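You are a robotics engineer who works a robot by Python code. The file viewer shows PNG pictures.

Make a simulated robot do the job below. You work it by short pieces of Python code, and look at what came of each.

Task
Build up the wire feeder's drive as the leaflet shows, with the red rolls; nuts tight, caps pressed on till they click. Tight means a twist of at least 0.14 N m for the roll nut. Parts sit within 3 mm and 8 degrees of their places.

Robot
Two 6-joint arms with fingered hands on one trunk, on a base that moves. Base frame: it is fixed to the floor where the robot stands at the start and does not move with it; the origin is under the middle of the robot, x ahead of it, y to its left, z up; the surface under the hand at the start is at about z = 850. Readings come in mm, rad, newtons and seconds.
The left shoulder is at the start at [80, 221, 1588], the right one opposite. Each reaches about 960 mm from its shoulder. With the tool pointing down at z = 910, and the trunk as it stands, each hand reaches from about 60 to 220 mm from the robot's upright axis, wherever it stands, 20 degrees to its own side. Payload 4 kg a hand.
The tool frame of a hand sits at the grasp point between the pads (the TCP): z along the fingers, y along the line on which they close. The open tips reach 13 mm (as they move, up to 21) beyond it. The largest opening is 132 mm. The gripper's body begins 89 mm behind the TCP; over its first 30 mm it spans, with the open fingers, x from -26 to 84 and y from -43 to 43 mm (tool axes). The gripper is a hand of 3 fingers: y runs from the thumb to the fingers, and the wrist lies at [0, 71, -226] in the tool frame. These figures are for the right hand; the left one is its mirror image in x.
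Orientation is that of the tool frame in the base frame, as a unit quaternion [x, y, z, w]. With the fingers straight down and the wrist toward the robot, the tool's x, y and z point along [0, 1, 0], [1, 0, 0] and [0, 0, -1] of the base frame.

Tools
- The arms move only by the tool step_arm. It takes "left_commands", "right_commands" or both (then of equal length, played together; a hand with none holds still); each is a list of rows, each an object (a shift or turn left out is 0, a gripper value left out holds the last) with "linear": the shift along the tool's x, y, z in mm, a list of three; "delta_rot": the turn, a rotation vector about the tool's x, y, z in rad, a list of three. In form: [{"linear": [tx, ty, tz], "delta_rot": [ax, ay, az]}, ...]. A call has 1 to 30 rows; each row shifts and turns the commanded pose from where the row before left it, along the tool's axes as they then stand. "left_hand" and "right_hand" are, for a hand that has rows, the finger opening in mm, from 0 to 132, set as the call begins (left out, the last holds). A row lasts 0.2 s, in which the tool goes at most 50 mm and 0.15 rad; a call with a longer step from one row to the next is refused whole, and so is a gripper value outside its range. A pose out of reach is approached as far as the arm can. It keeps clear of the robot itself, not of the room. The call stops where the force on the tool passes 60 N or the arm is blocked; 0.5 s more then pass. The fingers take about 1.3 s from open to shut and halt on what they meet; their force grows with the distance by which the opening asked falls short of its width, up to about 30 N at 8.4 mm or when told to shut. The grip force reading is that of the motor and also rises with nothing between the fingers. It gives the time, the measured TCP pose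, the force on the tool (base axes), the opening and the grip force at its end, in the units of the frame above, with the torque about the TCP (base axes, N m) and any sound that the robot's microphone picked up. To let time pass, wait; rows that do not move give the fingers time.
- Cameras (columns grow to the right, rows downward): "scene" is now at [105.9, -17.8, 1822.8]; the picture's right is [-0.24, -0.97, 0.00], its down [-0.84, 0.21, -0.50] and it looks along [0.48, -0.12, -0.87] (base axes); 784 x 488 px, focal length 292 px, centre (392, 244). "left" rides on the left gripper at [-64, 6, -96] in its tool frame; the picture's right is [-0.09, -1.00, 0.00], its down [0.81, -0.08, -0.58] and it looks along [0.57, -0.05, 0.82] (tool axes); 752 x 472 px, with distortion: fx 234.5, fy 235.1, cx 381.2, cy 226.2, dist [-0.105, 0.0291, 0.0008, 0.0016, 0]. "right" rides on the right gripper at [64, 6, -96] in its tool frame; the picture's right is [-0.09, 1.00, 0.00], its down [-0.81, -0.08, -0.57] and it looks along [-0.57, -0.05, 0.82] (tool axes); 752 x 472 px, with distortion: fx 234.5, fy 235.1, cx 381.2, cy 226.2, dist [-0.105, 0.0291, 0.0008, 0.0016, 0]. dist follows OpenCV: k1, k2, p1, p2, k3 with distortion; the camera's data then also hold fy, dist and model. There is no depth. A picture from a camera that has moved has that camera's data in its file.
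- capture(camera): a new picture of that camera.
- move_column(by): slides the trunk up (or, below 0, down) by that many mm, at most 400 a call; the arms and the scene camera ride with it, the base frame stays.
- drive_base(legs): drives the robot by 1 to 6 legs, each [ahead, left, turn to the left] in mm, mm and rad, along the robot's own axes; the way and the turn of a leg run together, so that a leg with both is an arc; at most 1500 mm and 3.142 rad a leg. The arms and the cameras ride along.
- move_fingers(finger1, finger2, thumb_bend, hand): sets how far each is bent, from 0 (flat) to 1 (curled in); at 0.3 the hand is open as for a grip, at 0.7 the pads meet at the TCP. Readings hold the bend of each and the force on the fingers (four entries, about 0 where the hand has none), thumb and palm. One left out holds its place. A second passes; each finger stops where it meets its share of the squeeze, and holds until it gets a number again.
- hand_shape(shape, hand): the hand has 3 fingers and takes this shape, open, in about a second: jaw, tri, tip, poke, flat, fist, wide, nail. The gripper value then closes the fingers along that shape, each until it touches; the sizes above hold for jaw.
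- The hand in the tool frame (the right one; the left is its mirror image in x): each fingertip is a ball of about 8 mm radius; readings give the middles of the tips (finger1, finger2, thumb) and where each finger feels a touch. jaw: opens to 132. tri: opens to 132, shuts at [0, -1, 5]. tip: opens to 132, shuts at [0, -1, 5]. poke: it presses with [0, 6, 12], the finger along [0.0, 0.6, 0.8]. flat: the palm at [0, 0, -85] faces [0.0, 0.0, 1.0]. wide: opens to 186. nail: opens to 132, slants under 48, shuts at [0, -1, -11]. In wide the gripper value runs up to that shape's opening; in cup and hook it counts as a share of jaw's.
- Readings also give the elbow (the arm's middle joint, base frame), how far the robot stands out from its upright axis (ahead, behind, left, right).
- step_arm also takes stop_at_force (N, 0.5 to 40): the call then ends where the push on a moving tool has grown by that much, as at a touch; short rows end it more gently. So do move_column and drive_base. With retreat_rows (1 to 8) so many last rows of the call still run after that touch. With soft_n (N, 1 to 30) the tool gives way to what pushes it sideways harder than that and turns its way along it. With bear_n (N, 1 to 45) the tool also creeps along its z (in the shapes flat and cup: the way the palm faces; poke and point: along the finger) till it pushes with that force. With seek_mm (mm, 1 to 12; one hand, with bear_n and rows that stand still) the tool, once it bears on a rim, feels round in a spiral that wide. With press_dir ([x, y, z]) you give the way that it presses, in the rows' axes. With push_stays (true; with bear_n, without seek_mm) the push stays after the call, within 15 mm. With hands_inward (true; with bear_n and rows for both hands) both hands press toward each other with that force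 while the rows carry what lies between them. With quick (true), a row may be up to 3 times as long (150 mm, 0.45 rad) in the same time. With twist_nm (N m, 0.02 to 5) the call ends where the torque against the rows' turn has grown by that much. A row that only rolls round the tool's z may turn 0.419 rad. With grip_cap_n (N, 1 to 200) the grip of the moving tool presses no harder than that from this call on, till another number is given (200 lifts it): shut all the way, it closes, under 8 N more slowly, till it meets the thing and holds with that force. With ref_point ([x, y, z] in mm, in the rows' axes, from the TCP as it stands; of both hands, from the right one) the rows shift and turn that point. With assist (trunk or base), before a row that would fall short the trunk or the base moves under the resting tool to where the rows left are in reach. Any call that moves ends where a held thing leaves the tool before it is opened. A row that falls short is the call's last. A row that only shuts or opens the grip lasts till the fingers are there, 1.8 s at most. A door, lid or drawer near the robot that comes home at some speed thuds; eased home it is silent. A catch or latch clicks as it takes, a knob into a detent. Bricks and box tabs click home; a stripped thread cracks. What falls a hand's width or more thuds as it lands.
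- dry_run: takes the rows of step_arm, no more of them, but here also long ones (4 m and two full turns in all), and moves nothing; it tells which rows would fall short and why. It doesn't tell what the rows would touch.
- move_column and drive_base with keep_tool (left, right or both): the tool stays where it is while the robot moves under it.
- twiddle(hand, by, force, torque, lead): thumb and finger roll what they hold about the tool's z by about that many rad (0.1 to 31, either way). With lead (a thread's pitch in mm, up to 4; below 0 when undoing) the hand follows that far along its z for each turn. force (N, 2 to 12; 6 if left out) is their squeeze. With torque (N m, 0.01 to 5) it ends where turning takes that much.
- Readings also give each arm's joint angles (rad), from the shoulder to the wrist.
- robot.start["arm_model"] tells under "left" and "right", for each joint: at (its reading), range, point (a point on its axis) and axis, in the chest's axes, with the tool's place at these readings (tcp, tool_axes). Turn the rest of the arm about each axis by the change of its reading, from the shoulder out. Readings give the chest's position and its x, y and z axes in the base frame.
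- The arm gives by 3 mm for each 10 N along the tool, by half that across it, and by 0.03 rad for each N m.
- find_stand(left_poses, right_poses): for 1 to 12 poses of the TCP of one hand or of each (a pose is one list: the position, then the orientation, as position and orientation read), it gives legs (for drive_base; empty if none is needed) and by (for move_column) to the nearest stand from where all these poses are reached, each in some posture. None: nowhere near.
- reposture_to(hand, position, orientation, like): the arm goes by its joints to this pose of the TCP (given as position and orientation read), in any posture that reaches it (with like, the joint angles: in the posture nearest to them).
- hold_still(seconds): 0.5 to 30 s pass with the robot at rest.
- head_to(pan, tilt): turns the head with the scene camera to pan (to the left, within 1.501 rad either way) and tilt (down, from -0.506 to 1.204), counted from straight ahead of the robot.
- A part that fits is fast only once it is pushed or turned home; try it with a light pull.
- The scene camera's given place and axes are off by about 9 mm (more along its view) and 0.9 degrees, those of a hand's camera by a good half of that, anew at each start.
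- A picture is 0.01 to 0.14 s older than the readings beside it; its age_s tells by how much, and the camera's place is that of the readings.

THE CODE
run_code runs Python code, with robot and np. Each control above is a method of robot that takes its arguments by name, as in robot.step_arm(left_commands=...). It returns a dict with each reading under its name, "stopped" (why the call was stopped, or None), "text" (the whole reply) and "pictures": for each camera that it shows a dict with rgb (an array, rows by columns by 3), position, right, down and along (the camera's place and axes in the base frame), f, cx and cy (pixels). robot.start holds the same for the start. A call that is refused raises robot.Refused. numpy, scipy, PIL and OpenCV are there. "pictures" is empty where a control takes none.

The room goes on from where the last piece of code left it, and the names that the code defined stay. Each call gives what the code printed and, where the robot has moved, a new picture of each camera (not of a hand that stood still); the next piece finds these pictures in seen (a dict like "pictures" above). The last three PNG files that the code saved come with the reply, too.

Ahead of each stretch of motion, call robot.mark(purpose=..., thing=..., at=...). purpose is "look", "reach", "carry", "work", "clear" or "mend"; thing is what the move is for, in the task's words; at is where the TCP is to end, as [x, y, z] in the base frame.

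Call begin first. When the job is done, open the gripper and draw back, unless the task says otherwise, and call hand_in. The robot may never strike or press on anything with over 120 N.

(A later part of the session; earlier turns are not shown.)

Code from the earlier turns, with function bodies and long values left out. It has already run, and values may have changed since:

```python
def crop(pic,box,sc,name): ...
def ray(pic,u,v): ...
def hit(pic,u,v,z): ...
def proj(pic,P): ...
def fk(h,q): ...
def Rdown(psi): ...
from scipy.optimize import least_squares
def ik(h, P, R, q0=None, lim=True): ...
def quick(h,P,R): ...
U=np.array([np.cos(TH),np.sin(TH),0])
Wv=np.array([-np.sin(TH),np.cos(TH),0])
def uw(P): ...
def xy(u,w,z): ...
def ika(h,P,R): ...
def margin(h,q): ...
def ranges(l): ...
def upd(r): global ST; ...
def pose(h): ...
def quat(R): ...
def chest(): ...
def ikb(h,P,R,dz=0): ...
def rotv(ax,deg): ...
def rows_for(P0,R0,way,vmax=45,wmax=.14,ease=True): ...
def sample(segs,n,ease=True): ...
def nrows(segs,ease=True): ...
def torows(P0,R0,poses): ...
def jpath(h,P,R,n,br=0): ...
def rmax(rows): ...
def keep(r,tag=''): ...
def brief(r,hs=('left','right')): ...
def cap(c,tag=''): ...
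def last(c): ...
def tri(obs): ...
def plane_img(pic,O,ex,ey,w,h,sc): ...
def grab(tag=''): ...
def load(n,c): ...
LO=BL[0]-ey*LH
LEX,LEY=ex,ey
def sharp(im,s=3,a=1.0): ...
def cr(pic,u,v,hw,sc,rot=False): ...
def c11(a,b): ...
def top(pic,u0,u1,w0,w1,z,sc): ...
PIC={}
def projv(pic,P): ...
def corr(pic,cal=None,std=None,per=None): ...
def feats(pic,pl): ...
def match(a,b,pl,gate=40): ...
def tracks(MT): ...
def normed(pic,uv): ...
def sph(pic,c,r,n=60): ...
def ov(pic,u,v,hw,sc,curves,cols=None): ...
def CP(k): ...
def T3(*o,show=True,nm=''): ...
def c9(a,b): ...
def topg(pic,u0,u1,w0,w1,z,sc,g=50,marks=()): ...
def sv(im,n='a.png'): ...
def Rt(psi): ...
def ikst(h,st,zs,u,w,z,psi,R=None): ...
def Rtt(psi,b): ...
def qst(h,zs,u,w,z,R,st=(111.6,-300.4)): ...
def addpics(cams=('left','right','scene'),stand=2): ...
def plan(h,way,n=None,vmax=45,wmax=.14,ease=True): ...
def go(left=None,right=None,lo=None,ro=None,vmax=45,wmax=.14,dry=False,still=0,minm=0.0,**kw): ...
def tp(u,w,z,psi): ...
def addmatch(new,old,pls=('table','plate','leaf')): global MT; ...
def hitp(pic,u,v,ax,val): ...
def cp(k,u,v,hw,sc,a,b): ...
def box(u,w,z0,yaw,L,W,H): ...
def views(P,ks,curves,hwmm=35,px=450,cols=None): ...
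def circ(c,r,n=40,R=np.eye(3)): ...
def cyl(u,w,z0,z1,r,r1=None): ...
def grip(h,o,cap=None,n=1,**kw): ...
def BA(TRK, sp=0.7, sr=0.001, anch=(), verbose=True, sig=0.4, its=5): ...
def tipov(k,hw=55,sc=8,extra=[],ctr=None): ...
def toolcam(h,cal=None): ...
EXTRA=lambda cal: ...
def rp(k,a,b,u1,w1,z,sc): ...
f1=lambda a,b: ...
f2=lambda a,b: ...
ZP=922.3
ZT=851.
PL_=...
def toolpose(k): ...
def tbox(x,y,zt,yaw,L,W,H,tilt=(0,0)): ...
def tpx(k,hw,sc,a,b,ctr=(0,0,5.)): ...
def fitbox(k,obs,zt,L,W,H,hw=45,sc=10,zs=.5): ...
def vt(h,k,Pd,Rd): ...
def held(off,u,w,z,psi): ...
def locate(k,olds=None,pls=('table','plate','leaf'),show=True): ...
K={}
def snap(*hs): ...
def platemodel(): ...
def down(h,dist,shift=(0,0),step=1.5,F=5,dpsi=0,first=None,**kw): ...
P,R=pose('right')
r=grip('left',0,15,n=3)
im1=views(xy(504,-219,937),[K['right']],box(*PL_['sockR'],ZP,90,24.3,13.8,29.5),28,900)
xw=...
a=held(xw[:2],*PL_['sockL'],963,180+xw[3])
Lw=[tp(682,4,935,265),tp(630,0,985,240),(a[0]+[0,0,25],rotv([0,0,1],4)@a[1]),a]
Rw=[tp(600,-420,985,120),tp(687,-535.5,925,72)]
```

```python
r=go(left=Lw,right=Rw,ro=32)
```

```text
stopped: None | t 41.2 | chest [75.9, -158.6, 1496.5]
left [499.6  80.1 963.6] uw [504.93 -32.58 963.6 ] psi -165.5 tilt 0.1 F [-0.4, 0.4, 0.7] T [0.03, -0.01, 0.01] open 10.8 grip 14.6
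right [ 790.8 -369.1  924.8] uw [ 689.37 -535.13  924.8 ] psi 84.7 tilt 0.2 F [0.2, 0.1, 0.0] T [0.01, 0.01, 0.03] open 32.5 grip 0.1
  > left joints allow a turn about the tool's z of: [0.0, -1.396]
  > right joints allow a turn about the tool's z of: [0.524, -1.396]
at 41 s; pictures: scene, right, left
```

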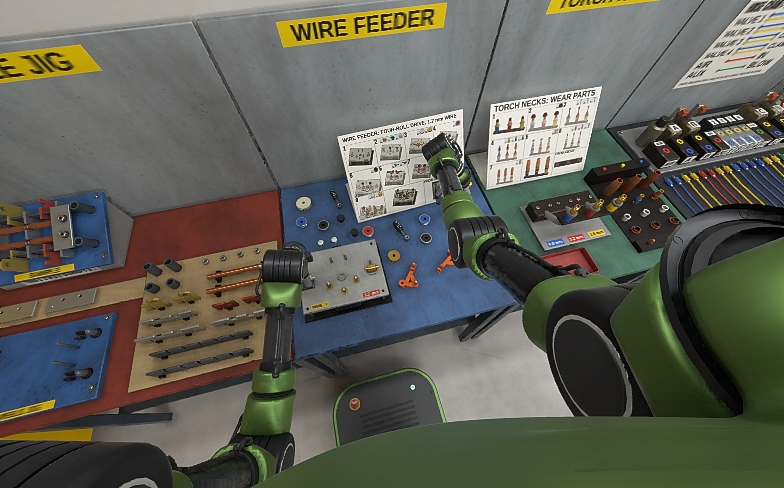

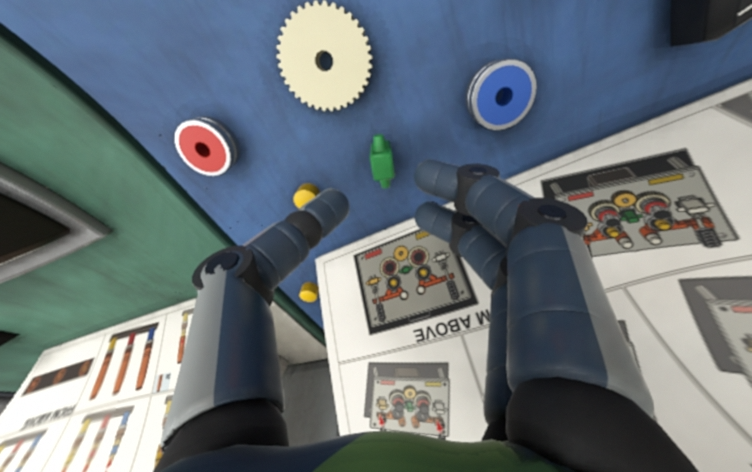

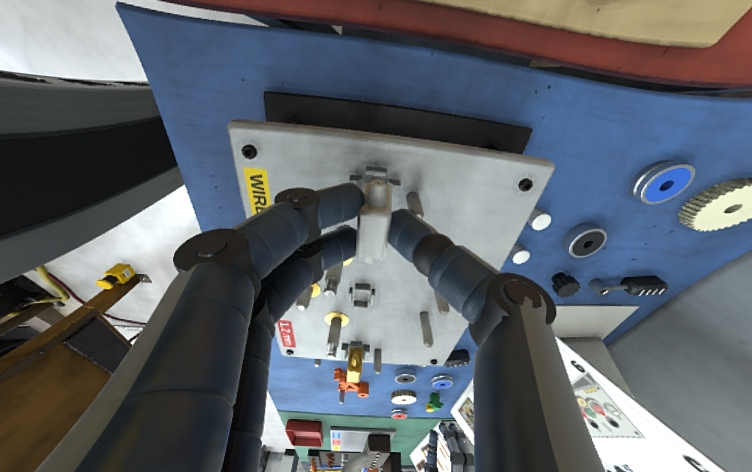

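```python
snap('right','left')
sv(np.hstack([tipov(K['left'],45,10,tbox(*xw,29.5)),views(xy(687,-535.5,865),[K['right']],box(687,-535.5,ZT,-18,17,13.8,29.5),28,900)]))
sv(ov(CP(K['left']),380,240,150,4,platemodel(),[(255,0,255)]*99),'b.png')
sv(sharp(plane_img(CP(K['right']),LO+LEX*280+LEY*205,LEX,LEY,130,100,9),6,.8),'c.png')
```

```text
pics ['r109', 'l109', 's109']
r109 n 141 med 0.08 corr [ 0.47 -0.07 -0.6 ] sd [0.22 0.24 0.21] | tool [ 689.13 -534.93  924.11] psi 72.2 z-axis [0.15 0.34]
l109 n 181 med 0.12 corr [ 0.25 -0.29 -0.52] sd [0.25 0.17 0.31] | tool [505.24 -33.86 964.  ] psi 181.6 z-axis [0.02 0.17]
at 41 s; pictures: a.png, b.png, c.png
```

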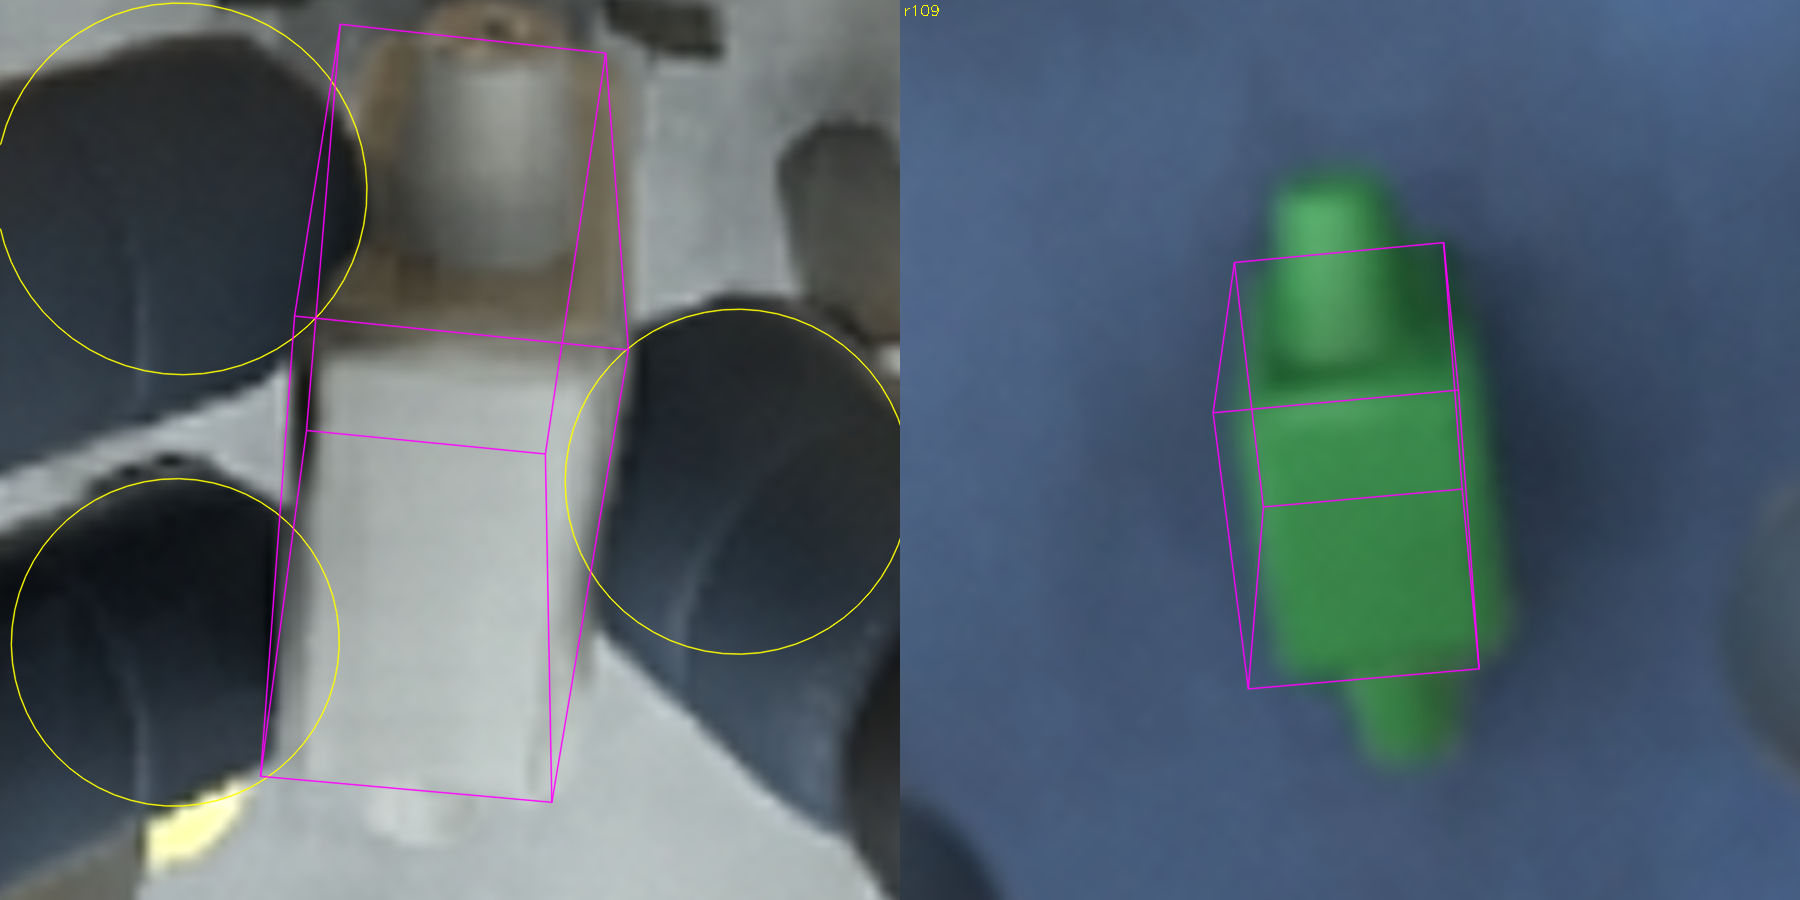

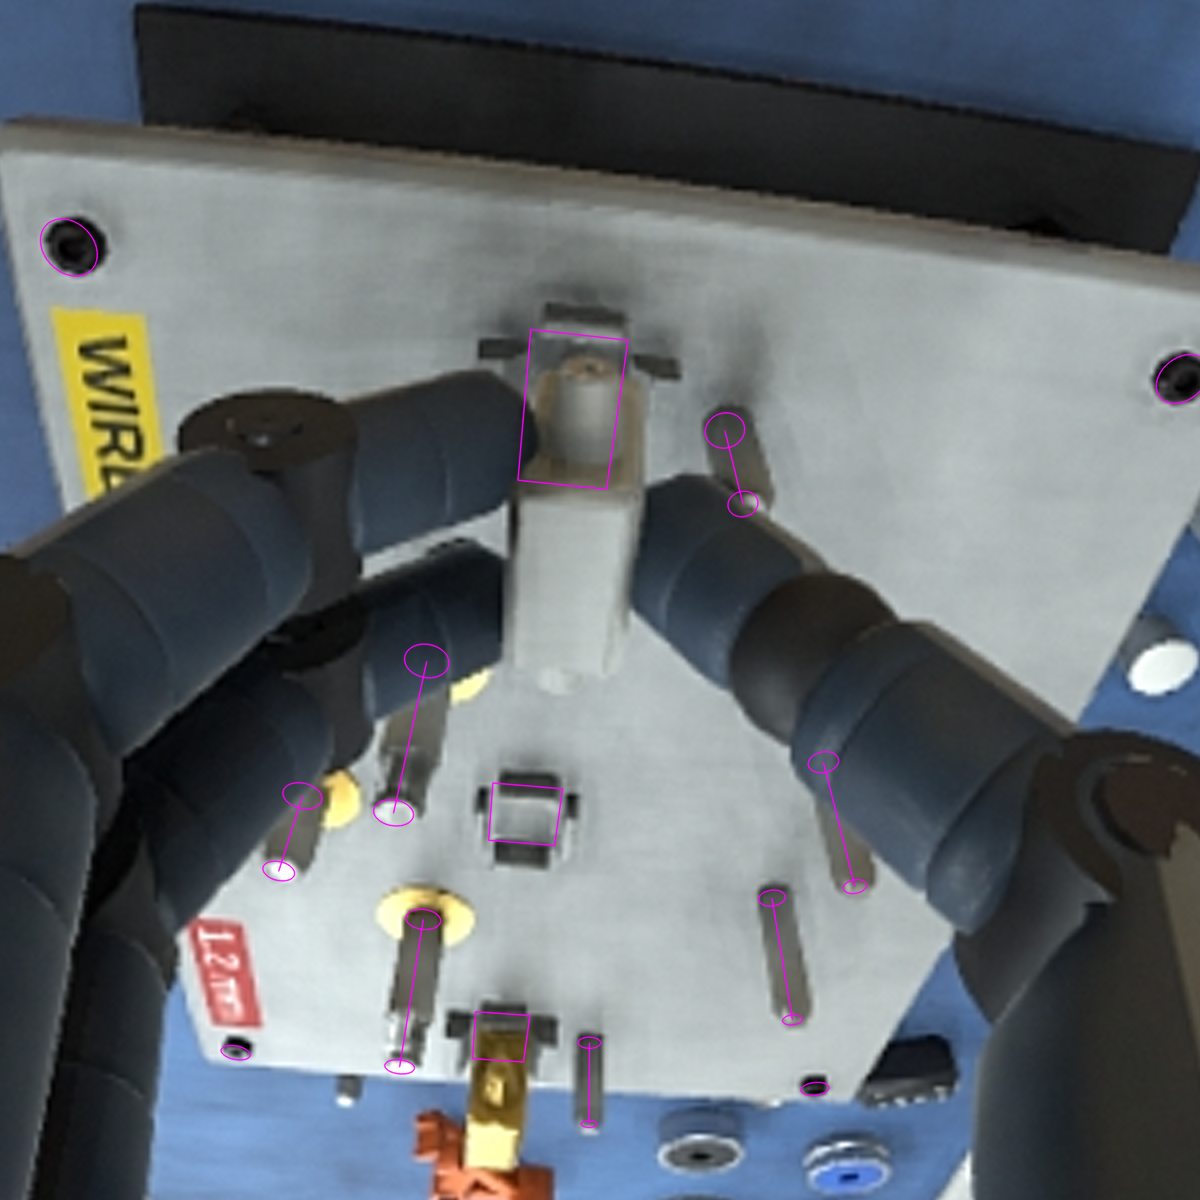

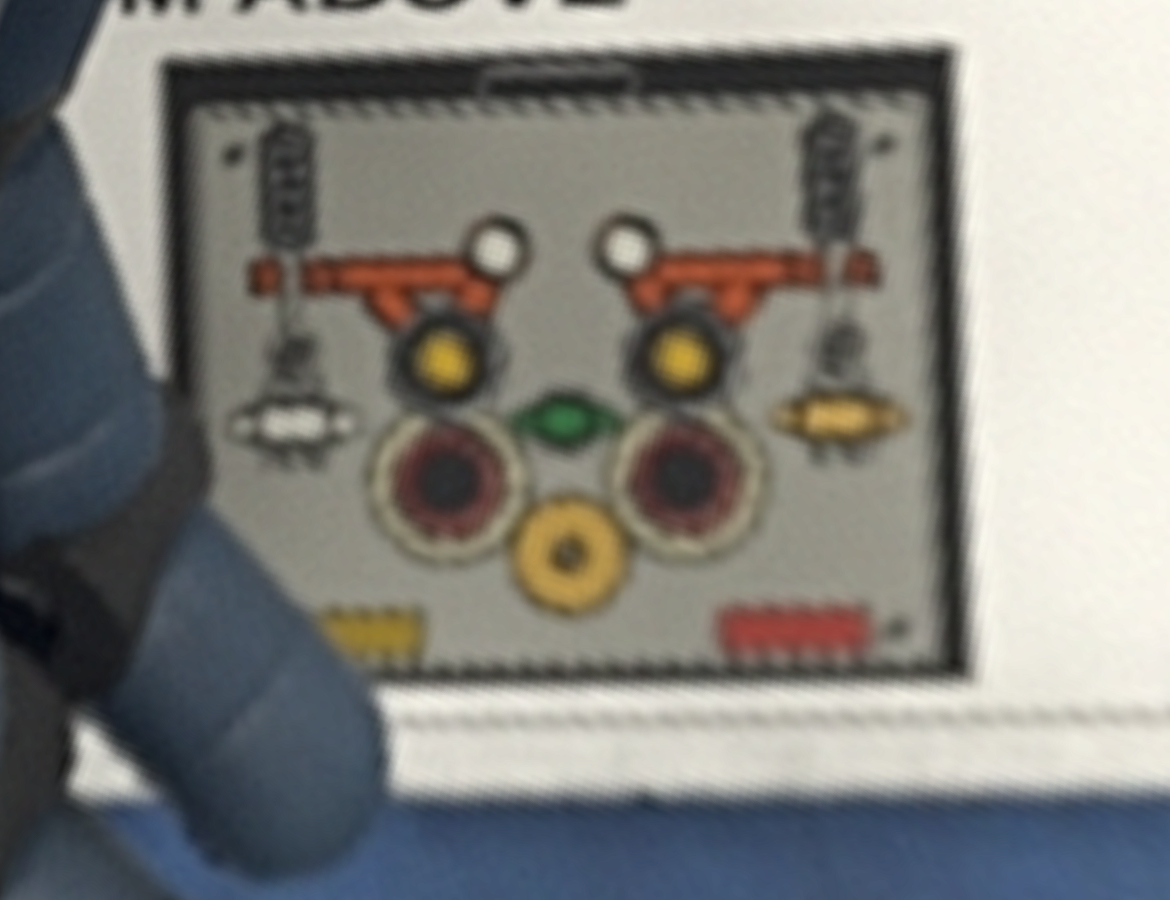

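```python
P,R=toolpose(K['left']);bt=uw(P+R@[2.4,-1.25,26.8]);print(bt)
r=down('left',bt[2]-ZP+2,(504.8-bt[0],-36.2-bt[1]),first=5)
```

```text
[506.57 -36.14 937.19]
stopped: stopped in row 9 (left hand): the force on the tool changed by as much as was asked; the commanded pose now lies on the row's line, as far along as the tool got | t 43.5 | chest [75.9, -158.4, 1496.5]
left [498.5  78.4 952.2] uw [503.48 -33.99 952.2 ] psi -165.5 tilt 0.3 F [-0.3, 0.3, 1.0] T [0.02, 0.01, -0.02] open 10.9 grip 14.8
  > left joints allow a turn about the tool's z of: [0.0, -1.396]
  > stopped in row 9 (left hand): the force on the tool changed by as much as was asked; the commanded pose now lies on the row's line, as far along as the tool got
  sank 11.399999999999977 tips [[-12.3, 12.1, 3.8], [11.9, 11.6, 5.9], [0.2, -13.4, 4.5]] ff [7.0, 7.2, 0.0, 0.0, 13.9, 0.1]
at 43 s; pictures: scene, left
```

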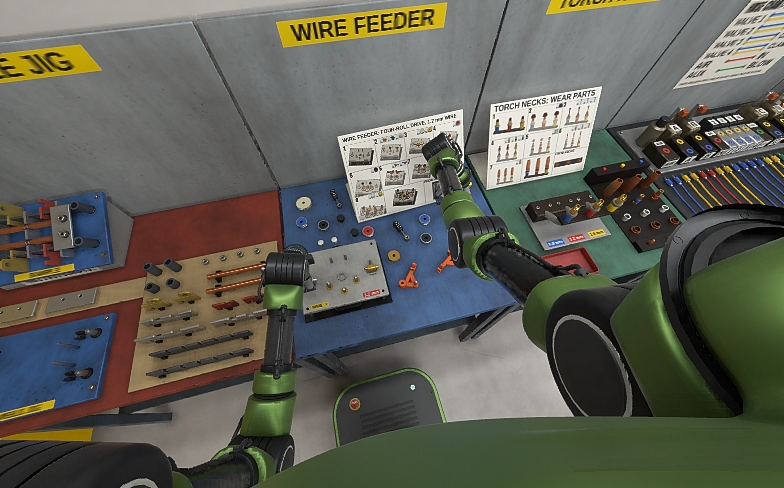

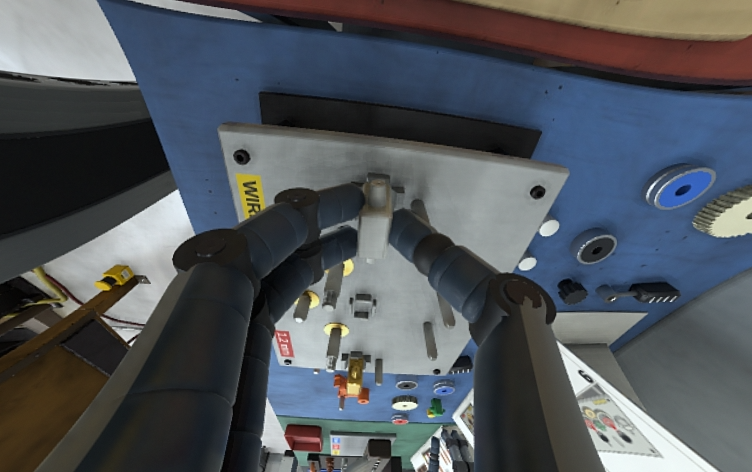

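```python
snap('left');P,R=toolpose(K['left']);print(uw(P+R@[2.4,-1.25,26.8]))
sv(np.hstack([tipov('l109',55,8,tbox(*xw,29.5)),tipov(K['left'],55,8,tbox(*xw,29.5))]))
sv(np.hstack([views(xy(504.8,-36.2,930),['l109'],platemodel(),30,900),views(xy(504.8,-36.2,930),[K['left']],platemodel(),30,900)]),'b.png')
```

```text
pics ['l110', 's110']
l110 n 206 med 0.11 corr [ 0.51  0.05 -1.19] sd [0.16 0.14 0.21] | tool [504.03 -34.57 953.05] psi 181.6 z-axis [-0.02  0.24]
[505.34 -36.83 926.24]
at 43 s; pictures: a.png, b.png
```

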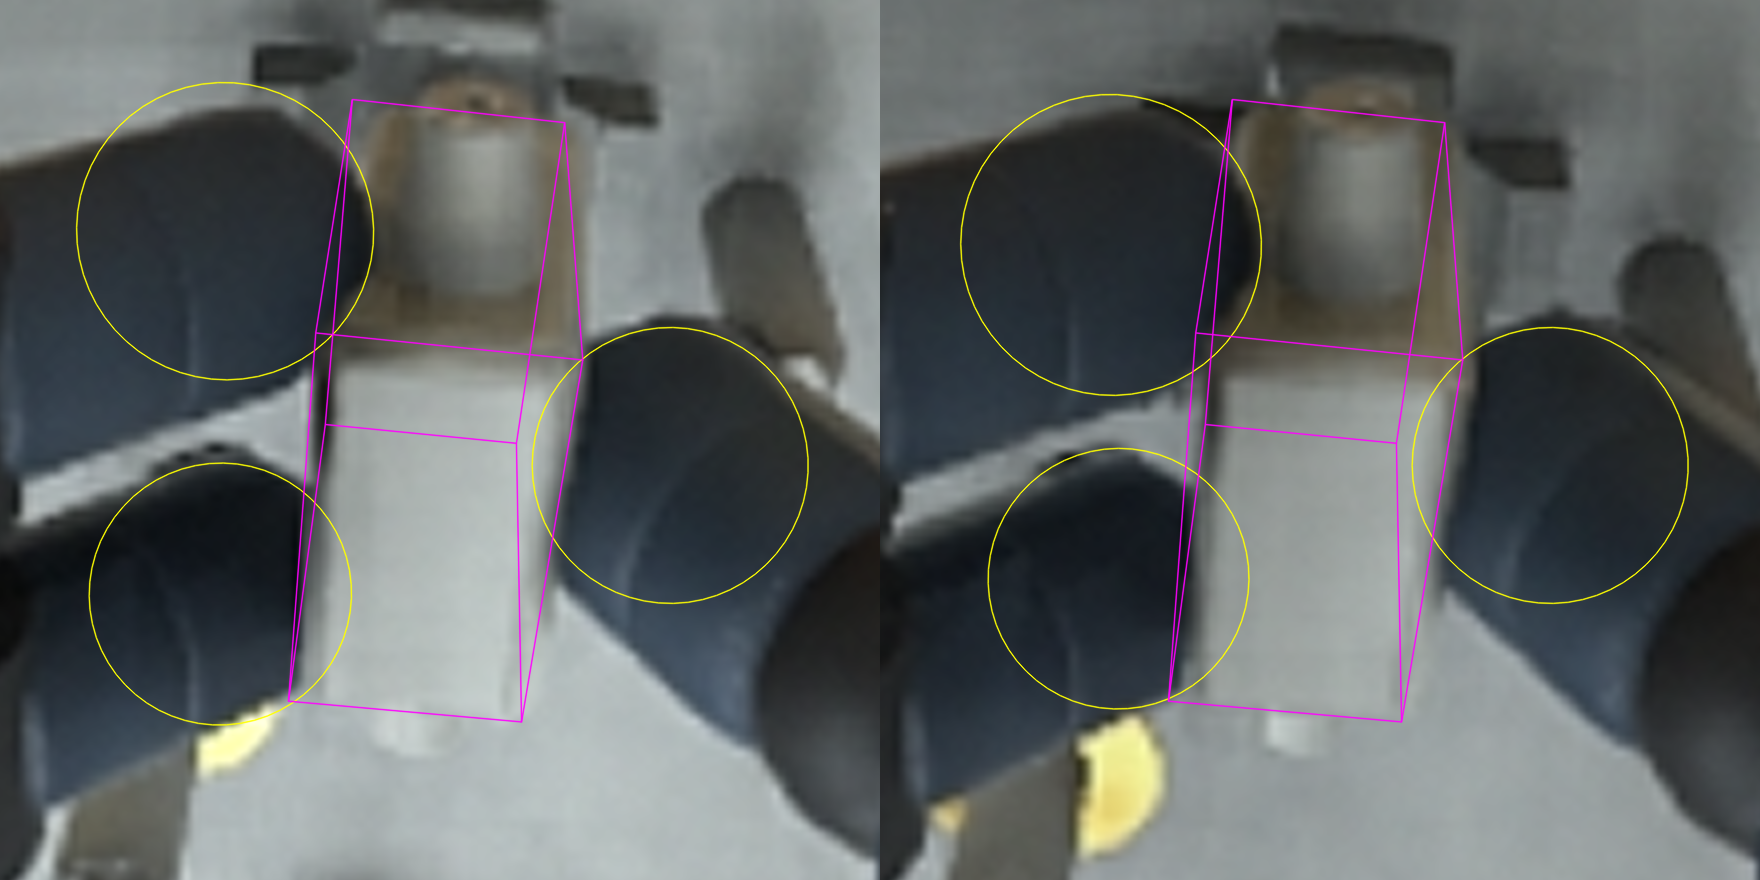

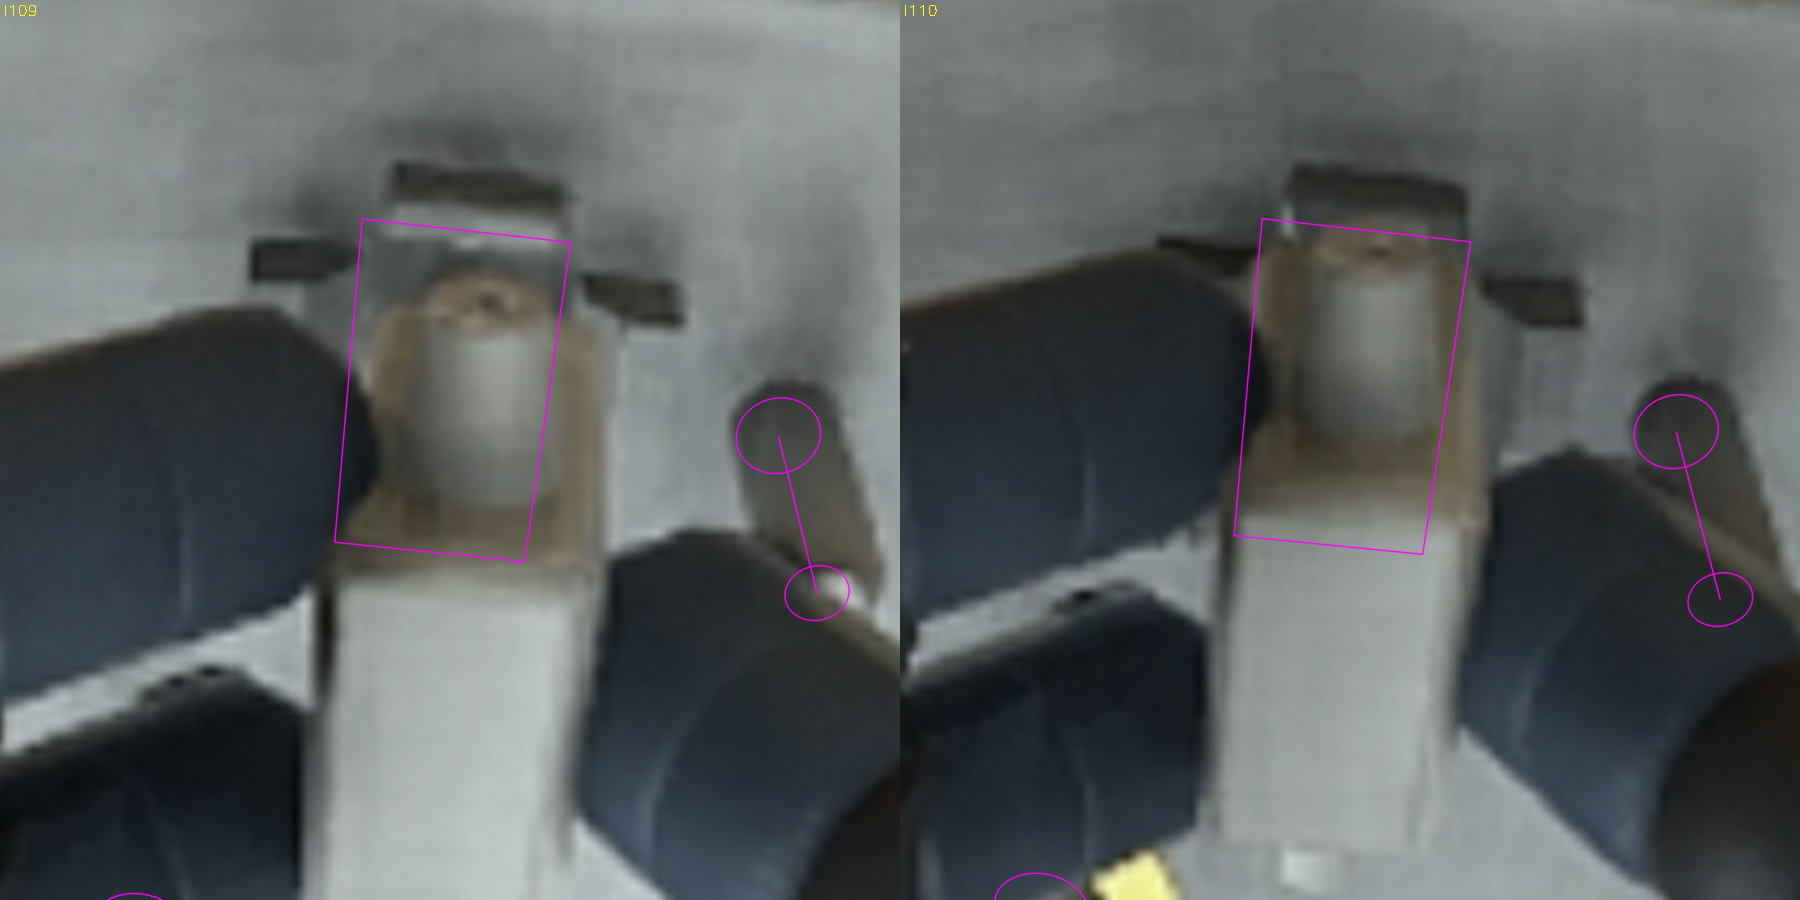

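```python
P,R=pose('left');r=go(left=[(P-[0,0,2.2],R)])
robot.mark(purpose='clear',thing='white wire guide',at=(P+[0,0,40]).tolist())
r=keep(robot.move_fingers(finger1=0.61,finger2=0.61,hand='left'));print(r['left_fingertips'],r['left_finger forces'])
P,R=pose('left')
robot.mark(purpose='reach',thing='green wire guide',at=xy(686.1,-533.5,876).tolist())
r=go(left=[(P+[0,0,45],R)],right=[vt('right',K['right'],*tp(686.1,-533.5,876.5,72))],vmax=13)
r=grip('right',0,15,n=3)
```

```text
stopped: None | t 43.9 | chest [75.7, -158.8, 1496.6]
left [498.1  78.  951.7] uw [503.   -34.29 951.7 ] psi -165.5 tilt 0.3 F [-0.2, -0.9, 5.2] T [0.02, 0.03, 0.01] open 10.9 grip 15.4
  > left joints allow a turn about the tool's z of: [0.0, -1.571]
[[-11.9, 22.9, 5.0], [12.2, 23.1, 4.8], [0.2, -13.4, 4.5]] [0.0, 0.0, 0.0, 0.0, 0.0, 0.0]
stopped: None | t 47.3 | chest [76.1, -158.5, 1496.5]
left [498.7  78.7 994.8] uw [503.74 -33.74 994.8 ] psi -165.5 tilt 0.1 F [0.4, -0.1, 0.0] T [-0.02, 0.02, -0.02] open 22.8 grip 0.1
right [ 786.9 -368.5  878.2] uw [ 685.7  -533.68  878.2 ] psi 85.1 tilt 0.4 F [1.1, -0.9, -0.2] T [0.02, 0.0, 0.01] open 32.5 grip 0.1
  > left joints allow a turn about the tool's z of: [0.0, -1.396]
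  > right joints allow a turn about the tool's z of: [0.0, -1.396]
stopped: None | t 49.3 | chest [76.0, -158.5, 1496.5]
right [ 786.8 -368.5  878.3] uw [ 685.61 -533.66  878.3 ] psi 85.0 tilt 0.3 F [-0.3, 0.2, -0.2] T [0.04, 0.03, -0.01] open 10.5 grip 10.2
  > right joints allow a turn about the tool's z of: [0.0, -1.396]
  tips [[12.0, 11.0, 4.8], [-11.7, 11.1, 4.7], [-0.4, -14.0, 2.5]] ff [3.7, 4.8, 0.0, 0.0, 8.5, 0.0] [('right_touch', [[8.7, 5.7, 4.5], [-10.8, 5.0, 4.9], [-0.6, -6.2, 3.2]])]
at 49 s; pictures: scene, right, left
```

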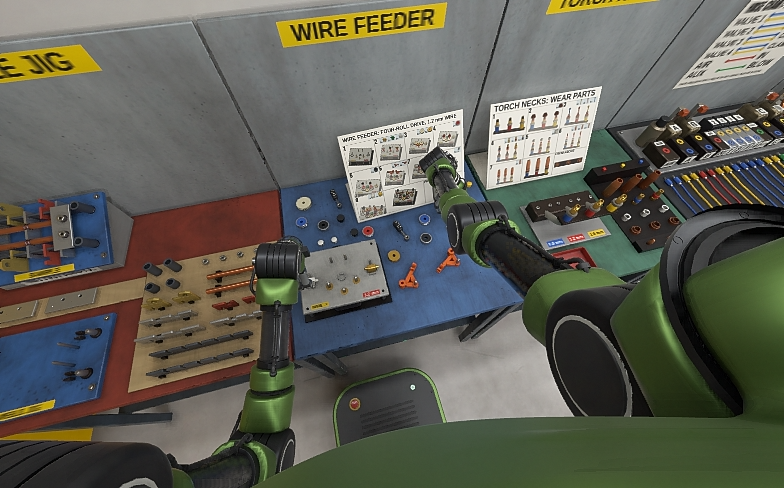

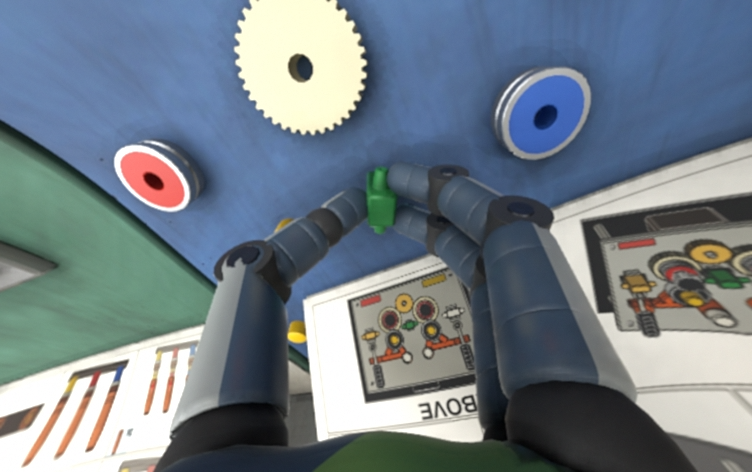

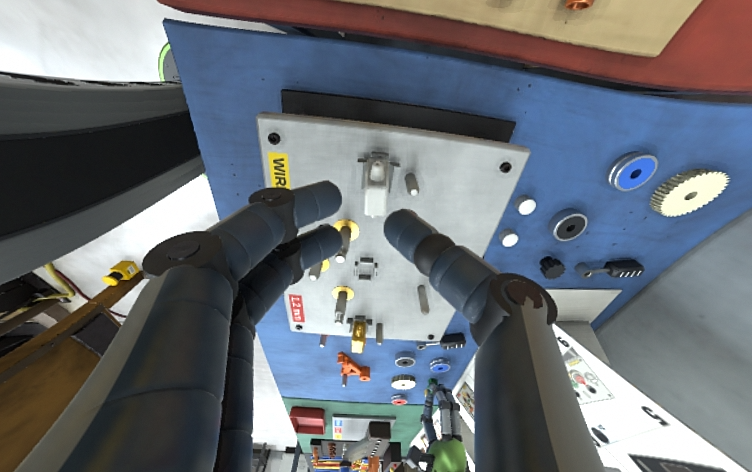

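```python
snap('left','right')
sv(np.hstack([views(xy(504.8,-36.2,937),[K['left']],box(504.8,-36.2,ZP,90,24.3,13.8,29.5),28,900),tipov(K['right'],45,10,tbox(0,-1,-2.5,0,16.5,13.8,29.5))]))
sv(views(xy(504,-219,937),[K['left'],'l110','r108'],box(*PL_['sockR'],ZP,90,24.3,13.8,29.5),28,600),'b.png')
```

```text
pics ['l111', 'r111', 's111']
l111 n 322 med 0.13 corr [ 0.58 -0.15 -0.71] sd [0.16 0.13 0.18] | tool [503.03 -33.7  995.26] psi 181.7 z-axis [0.03 0.12]
r111 n 98 med 0.08 corr [ 0.22 -0.75 -0.66] sd [0.16 0.18 0.18] | tool [ 686.82 -532.77  877.76] psi 72.2 z-axis [-0.12 -0.11]
at 49 s; pictures: a.png, b.png
```

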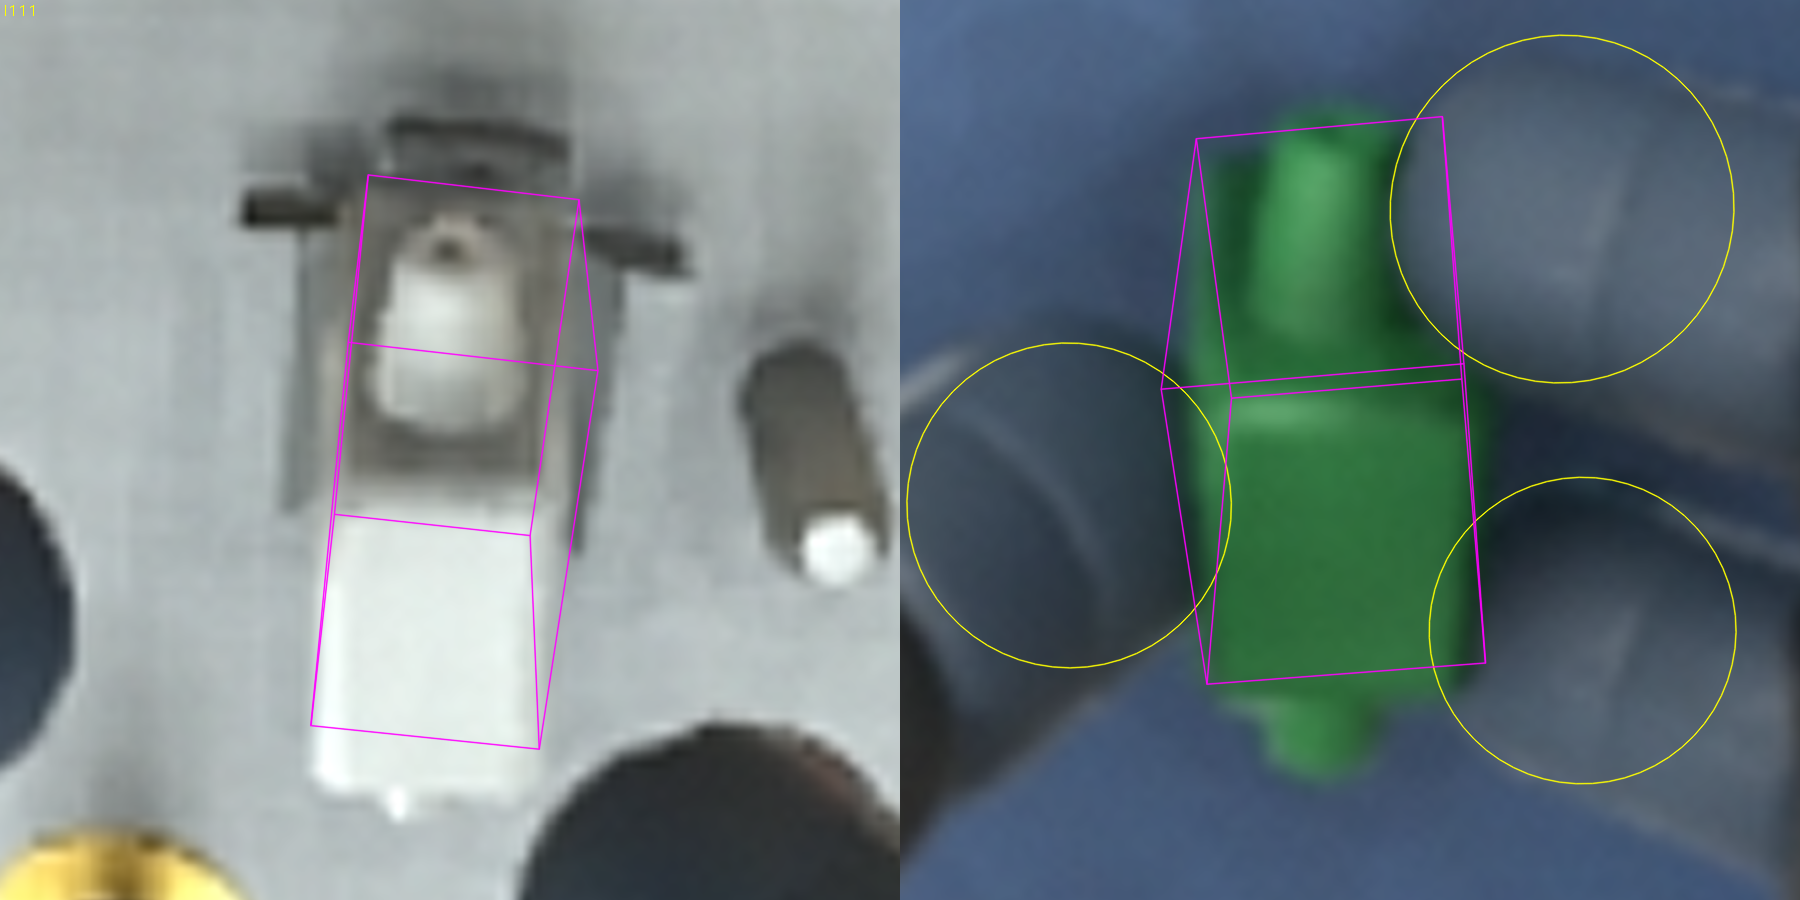

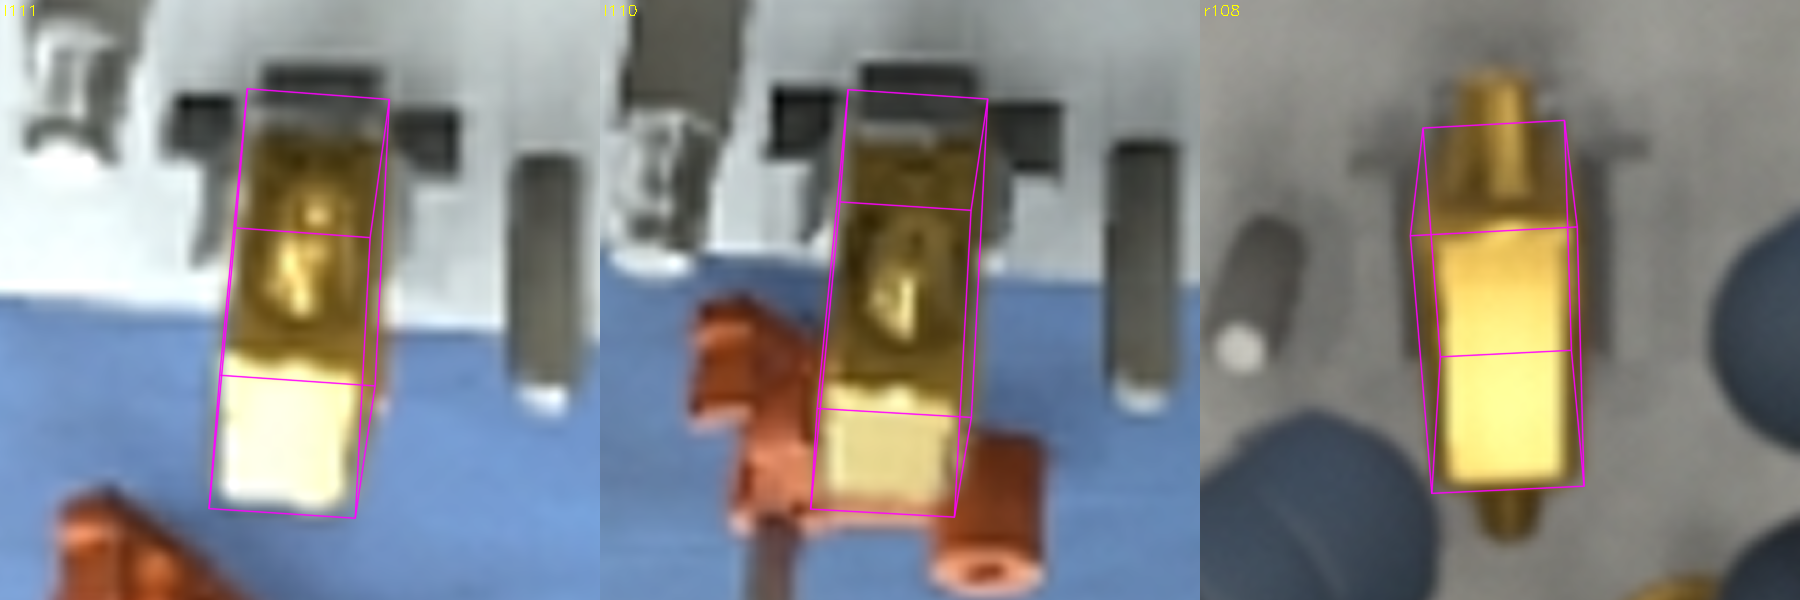

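```python
def vpx(k,P,hwmm,px,a,b):
    p=CP(k);u,v=projv(p,P)[0];hw=max(hwmm*p['f']/((P-p['position'])@p['along']),12);sc=px/2/hw;return np.array([u-hw+a/sc,v-hw+b/sc])
def wbox(u,w,z,t,L=24.3,W=13.8,H=28.3):
    R=rotv(U,t);o=[]
    for h in(0,H):o.append([xy(u,w,z)+R@(U*j*W/2+Wv*i*L/2+[0,0,h]) for i,j in[(1,-1),(1,1),(-1,1),(-1,-1),(1,-1)]])
    return o+[[o[0][i],o[1][i]] for i in range(4)]
k=K['left'];c=xy(504.8,-36.2,937)
obs=[(1,0,322,480),(1,1,567,499),(1,3,310,790),(1,2,537,810),(0,0,347,200),(0,1,578,218)]
f=lambda x:np.concatenate([projv(CP(k),wbox(*x)[t][i])[0]-vpx(k,c,28,900,a,b) for t,i,a,b in obs])
r_=least_squares(f,[504.8,-37,925,10]);print(r_.x,r_.fun);B_=wbox(*r_.x);print([uw(x) for x in B_[0][:4]],[uw(x) for x in B_[1][:4]])
sk=[x for x in PIC if x[0]=='s'][-1]
sv(np.hstack([views(c,[k],B_,28,900),views(c,[k],[],28,900)]))
sv(views(xy(504.8,-36.2,925),['l11','l100','r108','r106'],box(504.8,-36.2,ZP,90,26,14.5,5),22,470),'b.png')
```

```text
[504.43 -35.4  925.47  13.68] [ 0.48 -0.38  0.97  0.42 -1.09 -0.16 -1.58  0.08  1.13 -0.33 -0.09  0.38]
[array([497.53, -23.59, 928.34]), array([511.33, -23.59, 928.34]), array([511.33, -47.2 , 922.6 ]), array([497.53, -47.2 , 922.6 ])] [array([497.53, -30.29, 955.84]), array([511.33, -30.29, 955.84]), array([511.33, -53.9 , 950.09]), array([497.53, -53.9 , 950.09])]
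at 49 s; pictures: a.png, b.png
```

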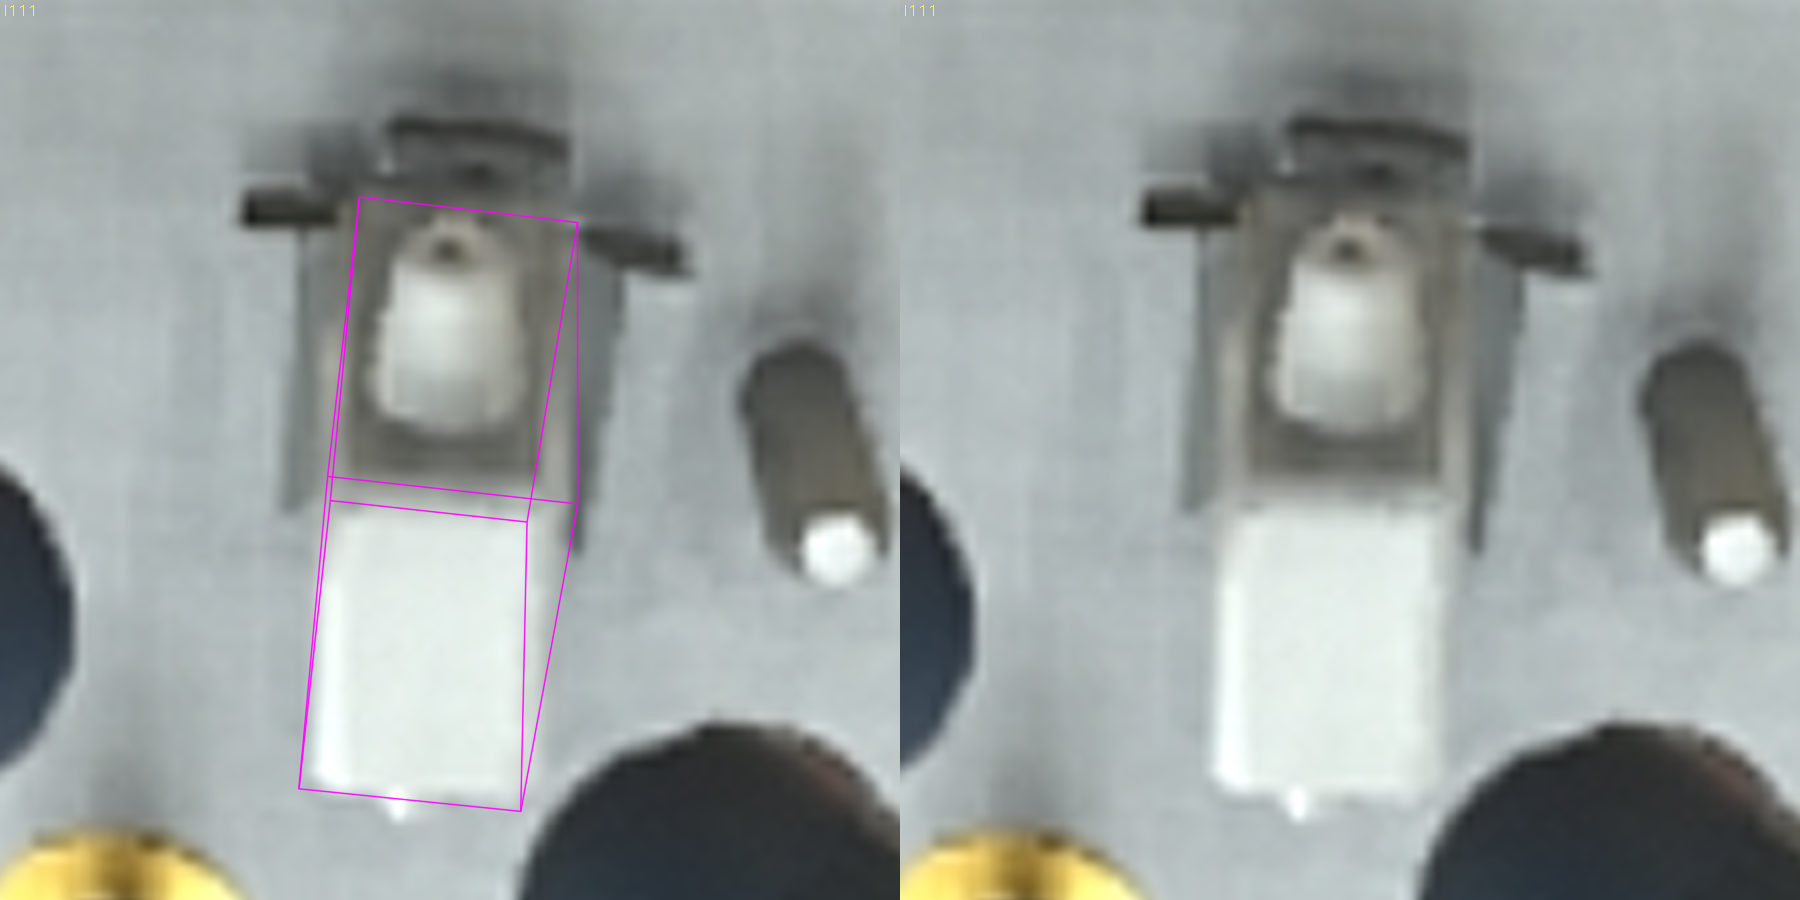

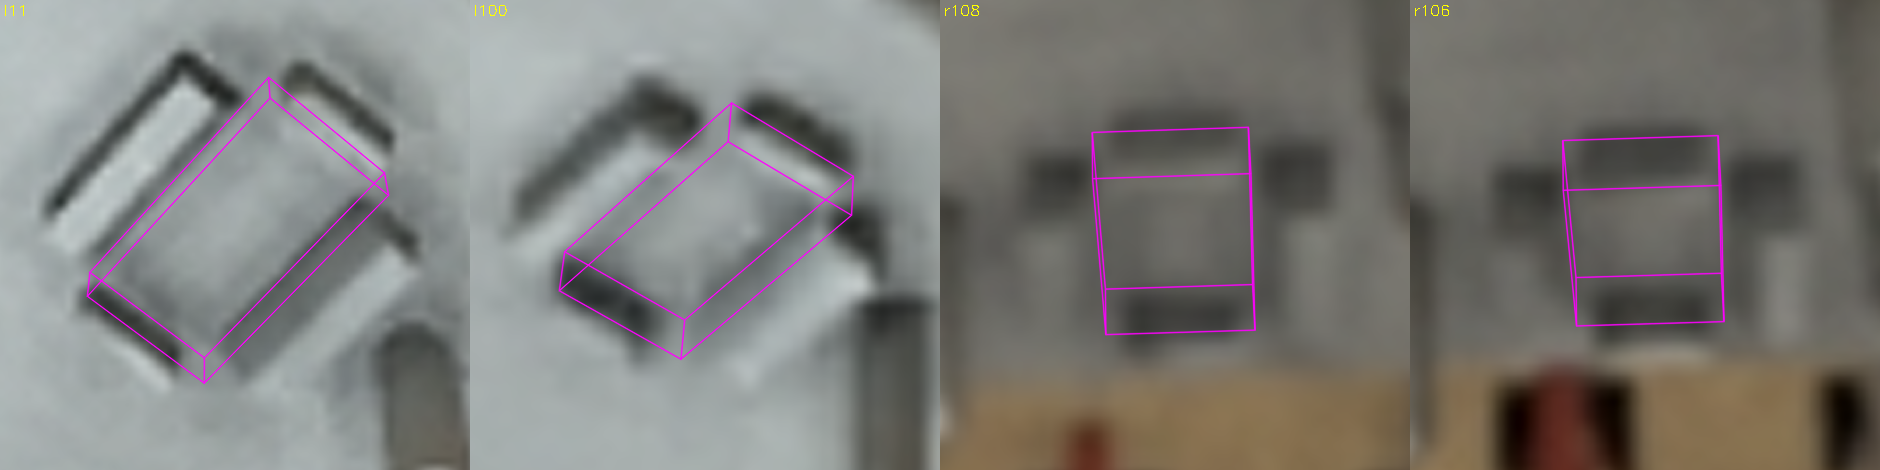

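```python
gw=r_.x;Rg=rotv(U,gw[3]);Pg=xy(*gw[:3])+Rg@[0,0,27.5];Rtool=Rg@Rt(180.5)
robot.mark(purpose='mend',thing='white wire guide',at=Pg.tolist())
a=vt('left',K['left'],Pg+2.2*U,Rtool)
r=go(left=[(a[0]+Rg@[0,0,20],a[1]),a],vmax=10,wmax=.1)
print(r['left_fingertips'],r['left_finger forces'])
```

```text
stopped: None | t 51.1 | chest [76.0, -158.7, 1496.6]
left [502.5  70.2 952.6] uw [505.57 -42.87 952.6 ] psi -167.2 tilt 13.9 F [0.5, 0.4, 0.9] T [0.0, -0.01, -0.02] open 22.7 grip 0.0
  > left joints allow a turn about the tool's z of: [0.175, -1.396]
[[-11.9, 22.9, 5.0], [11.4, 22.4, 5.3], [0.1, -12.8, 3.0]] [0.0, 0.1, 0.1, 0.0, 0.7, 0.0]
at 51 s; pictures: scene, left
```

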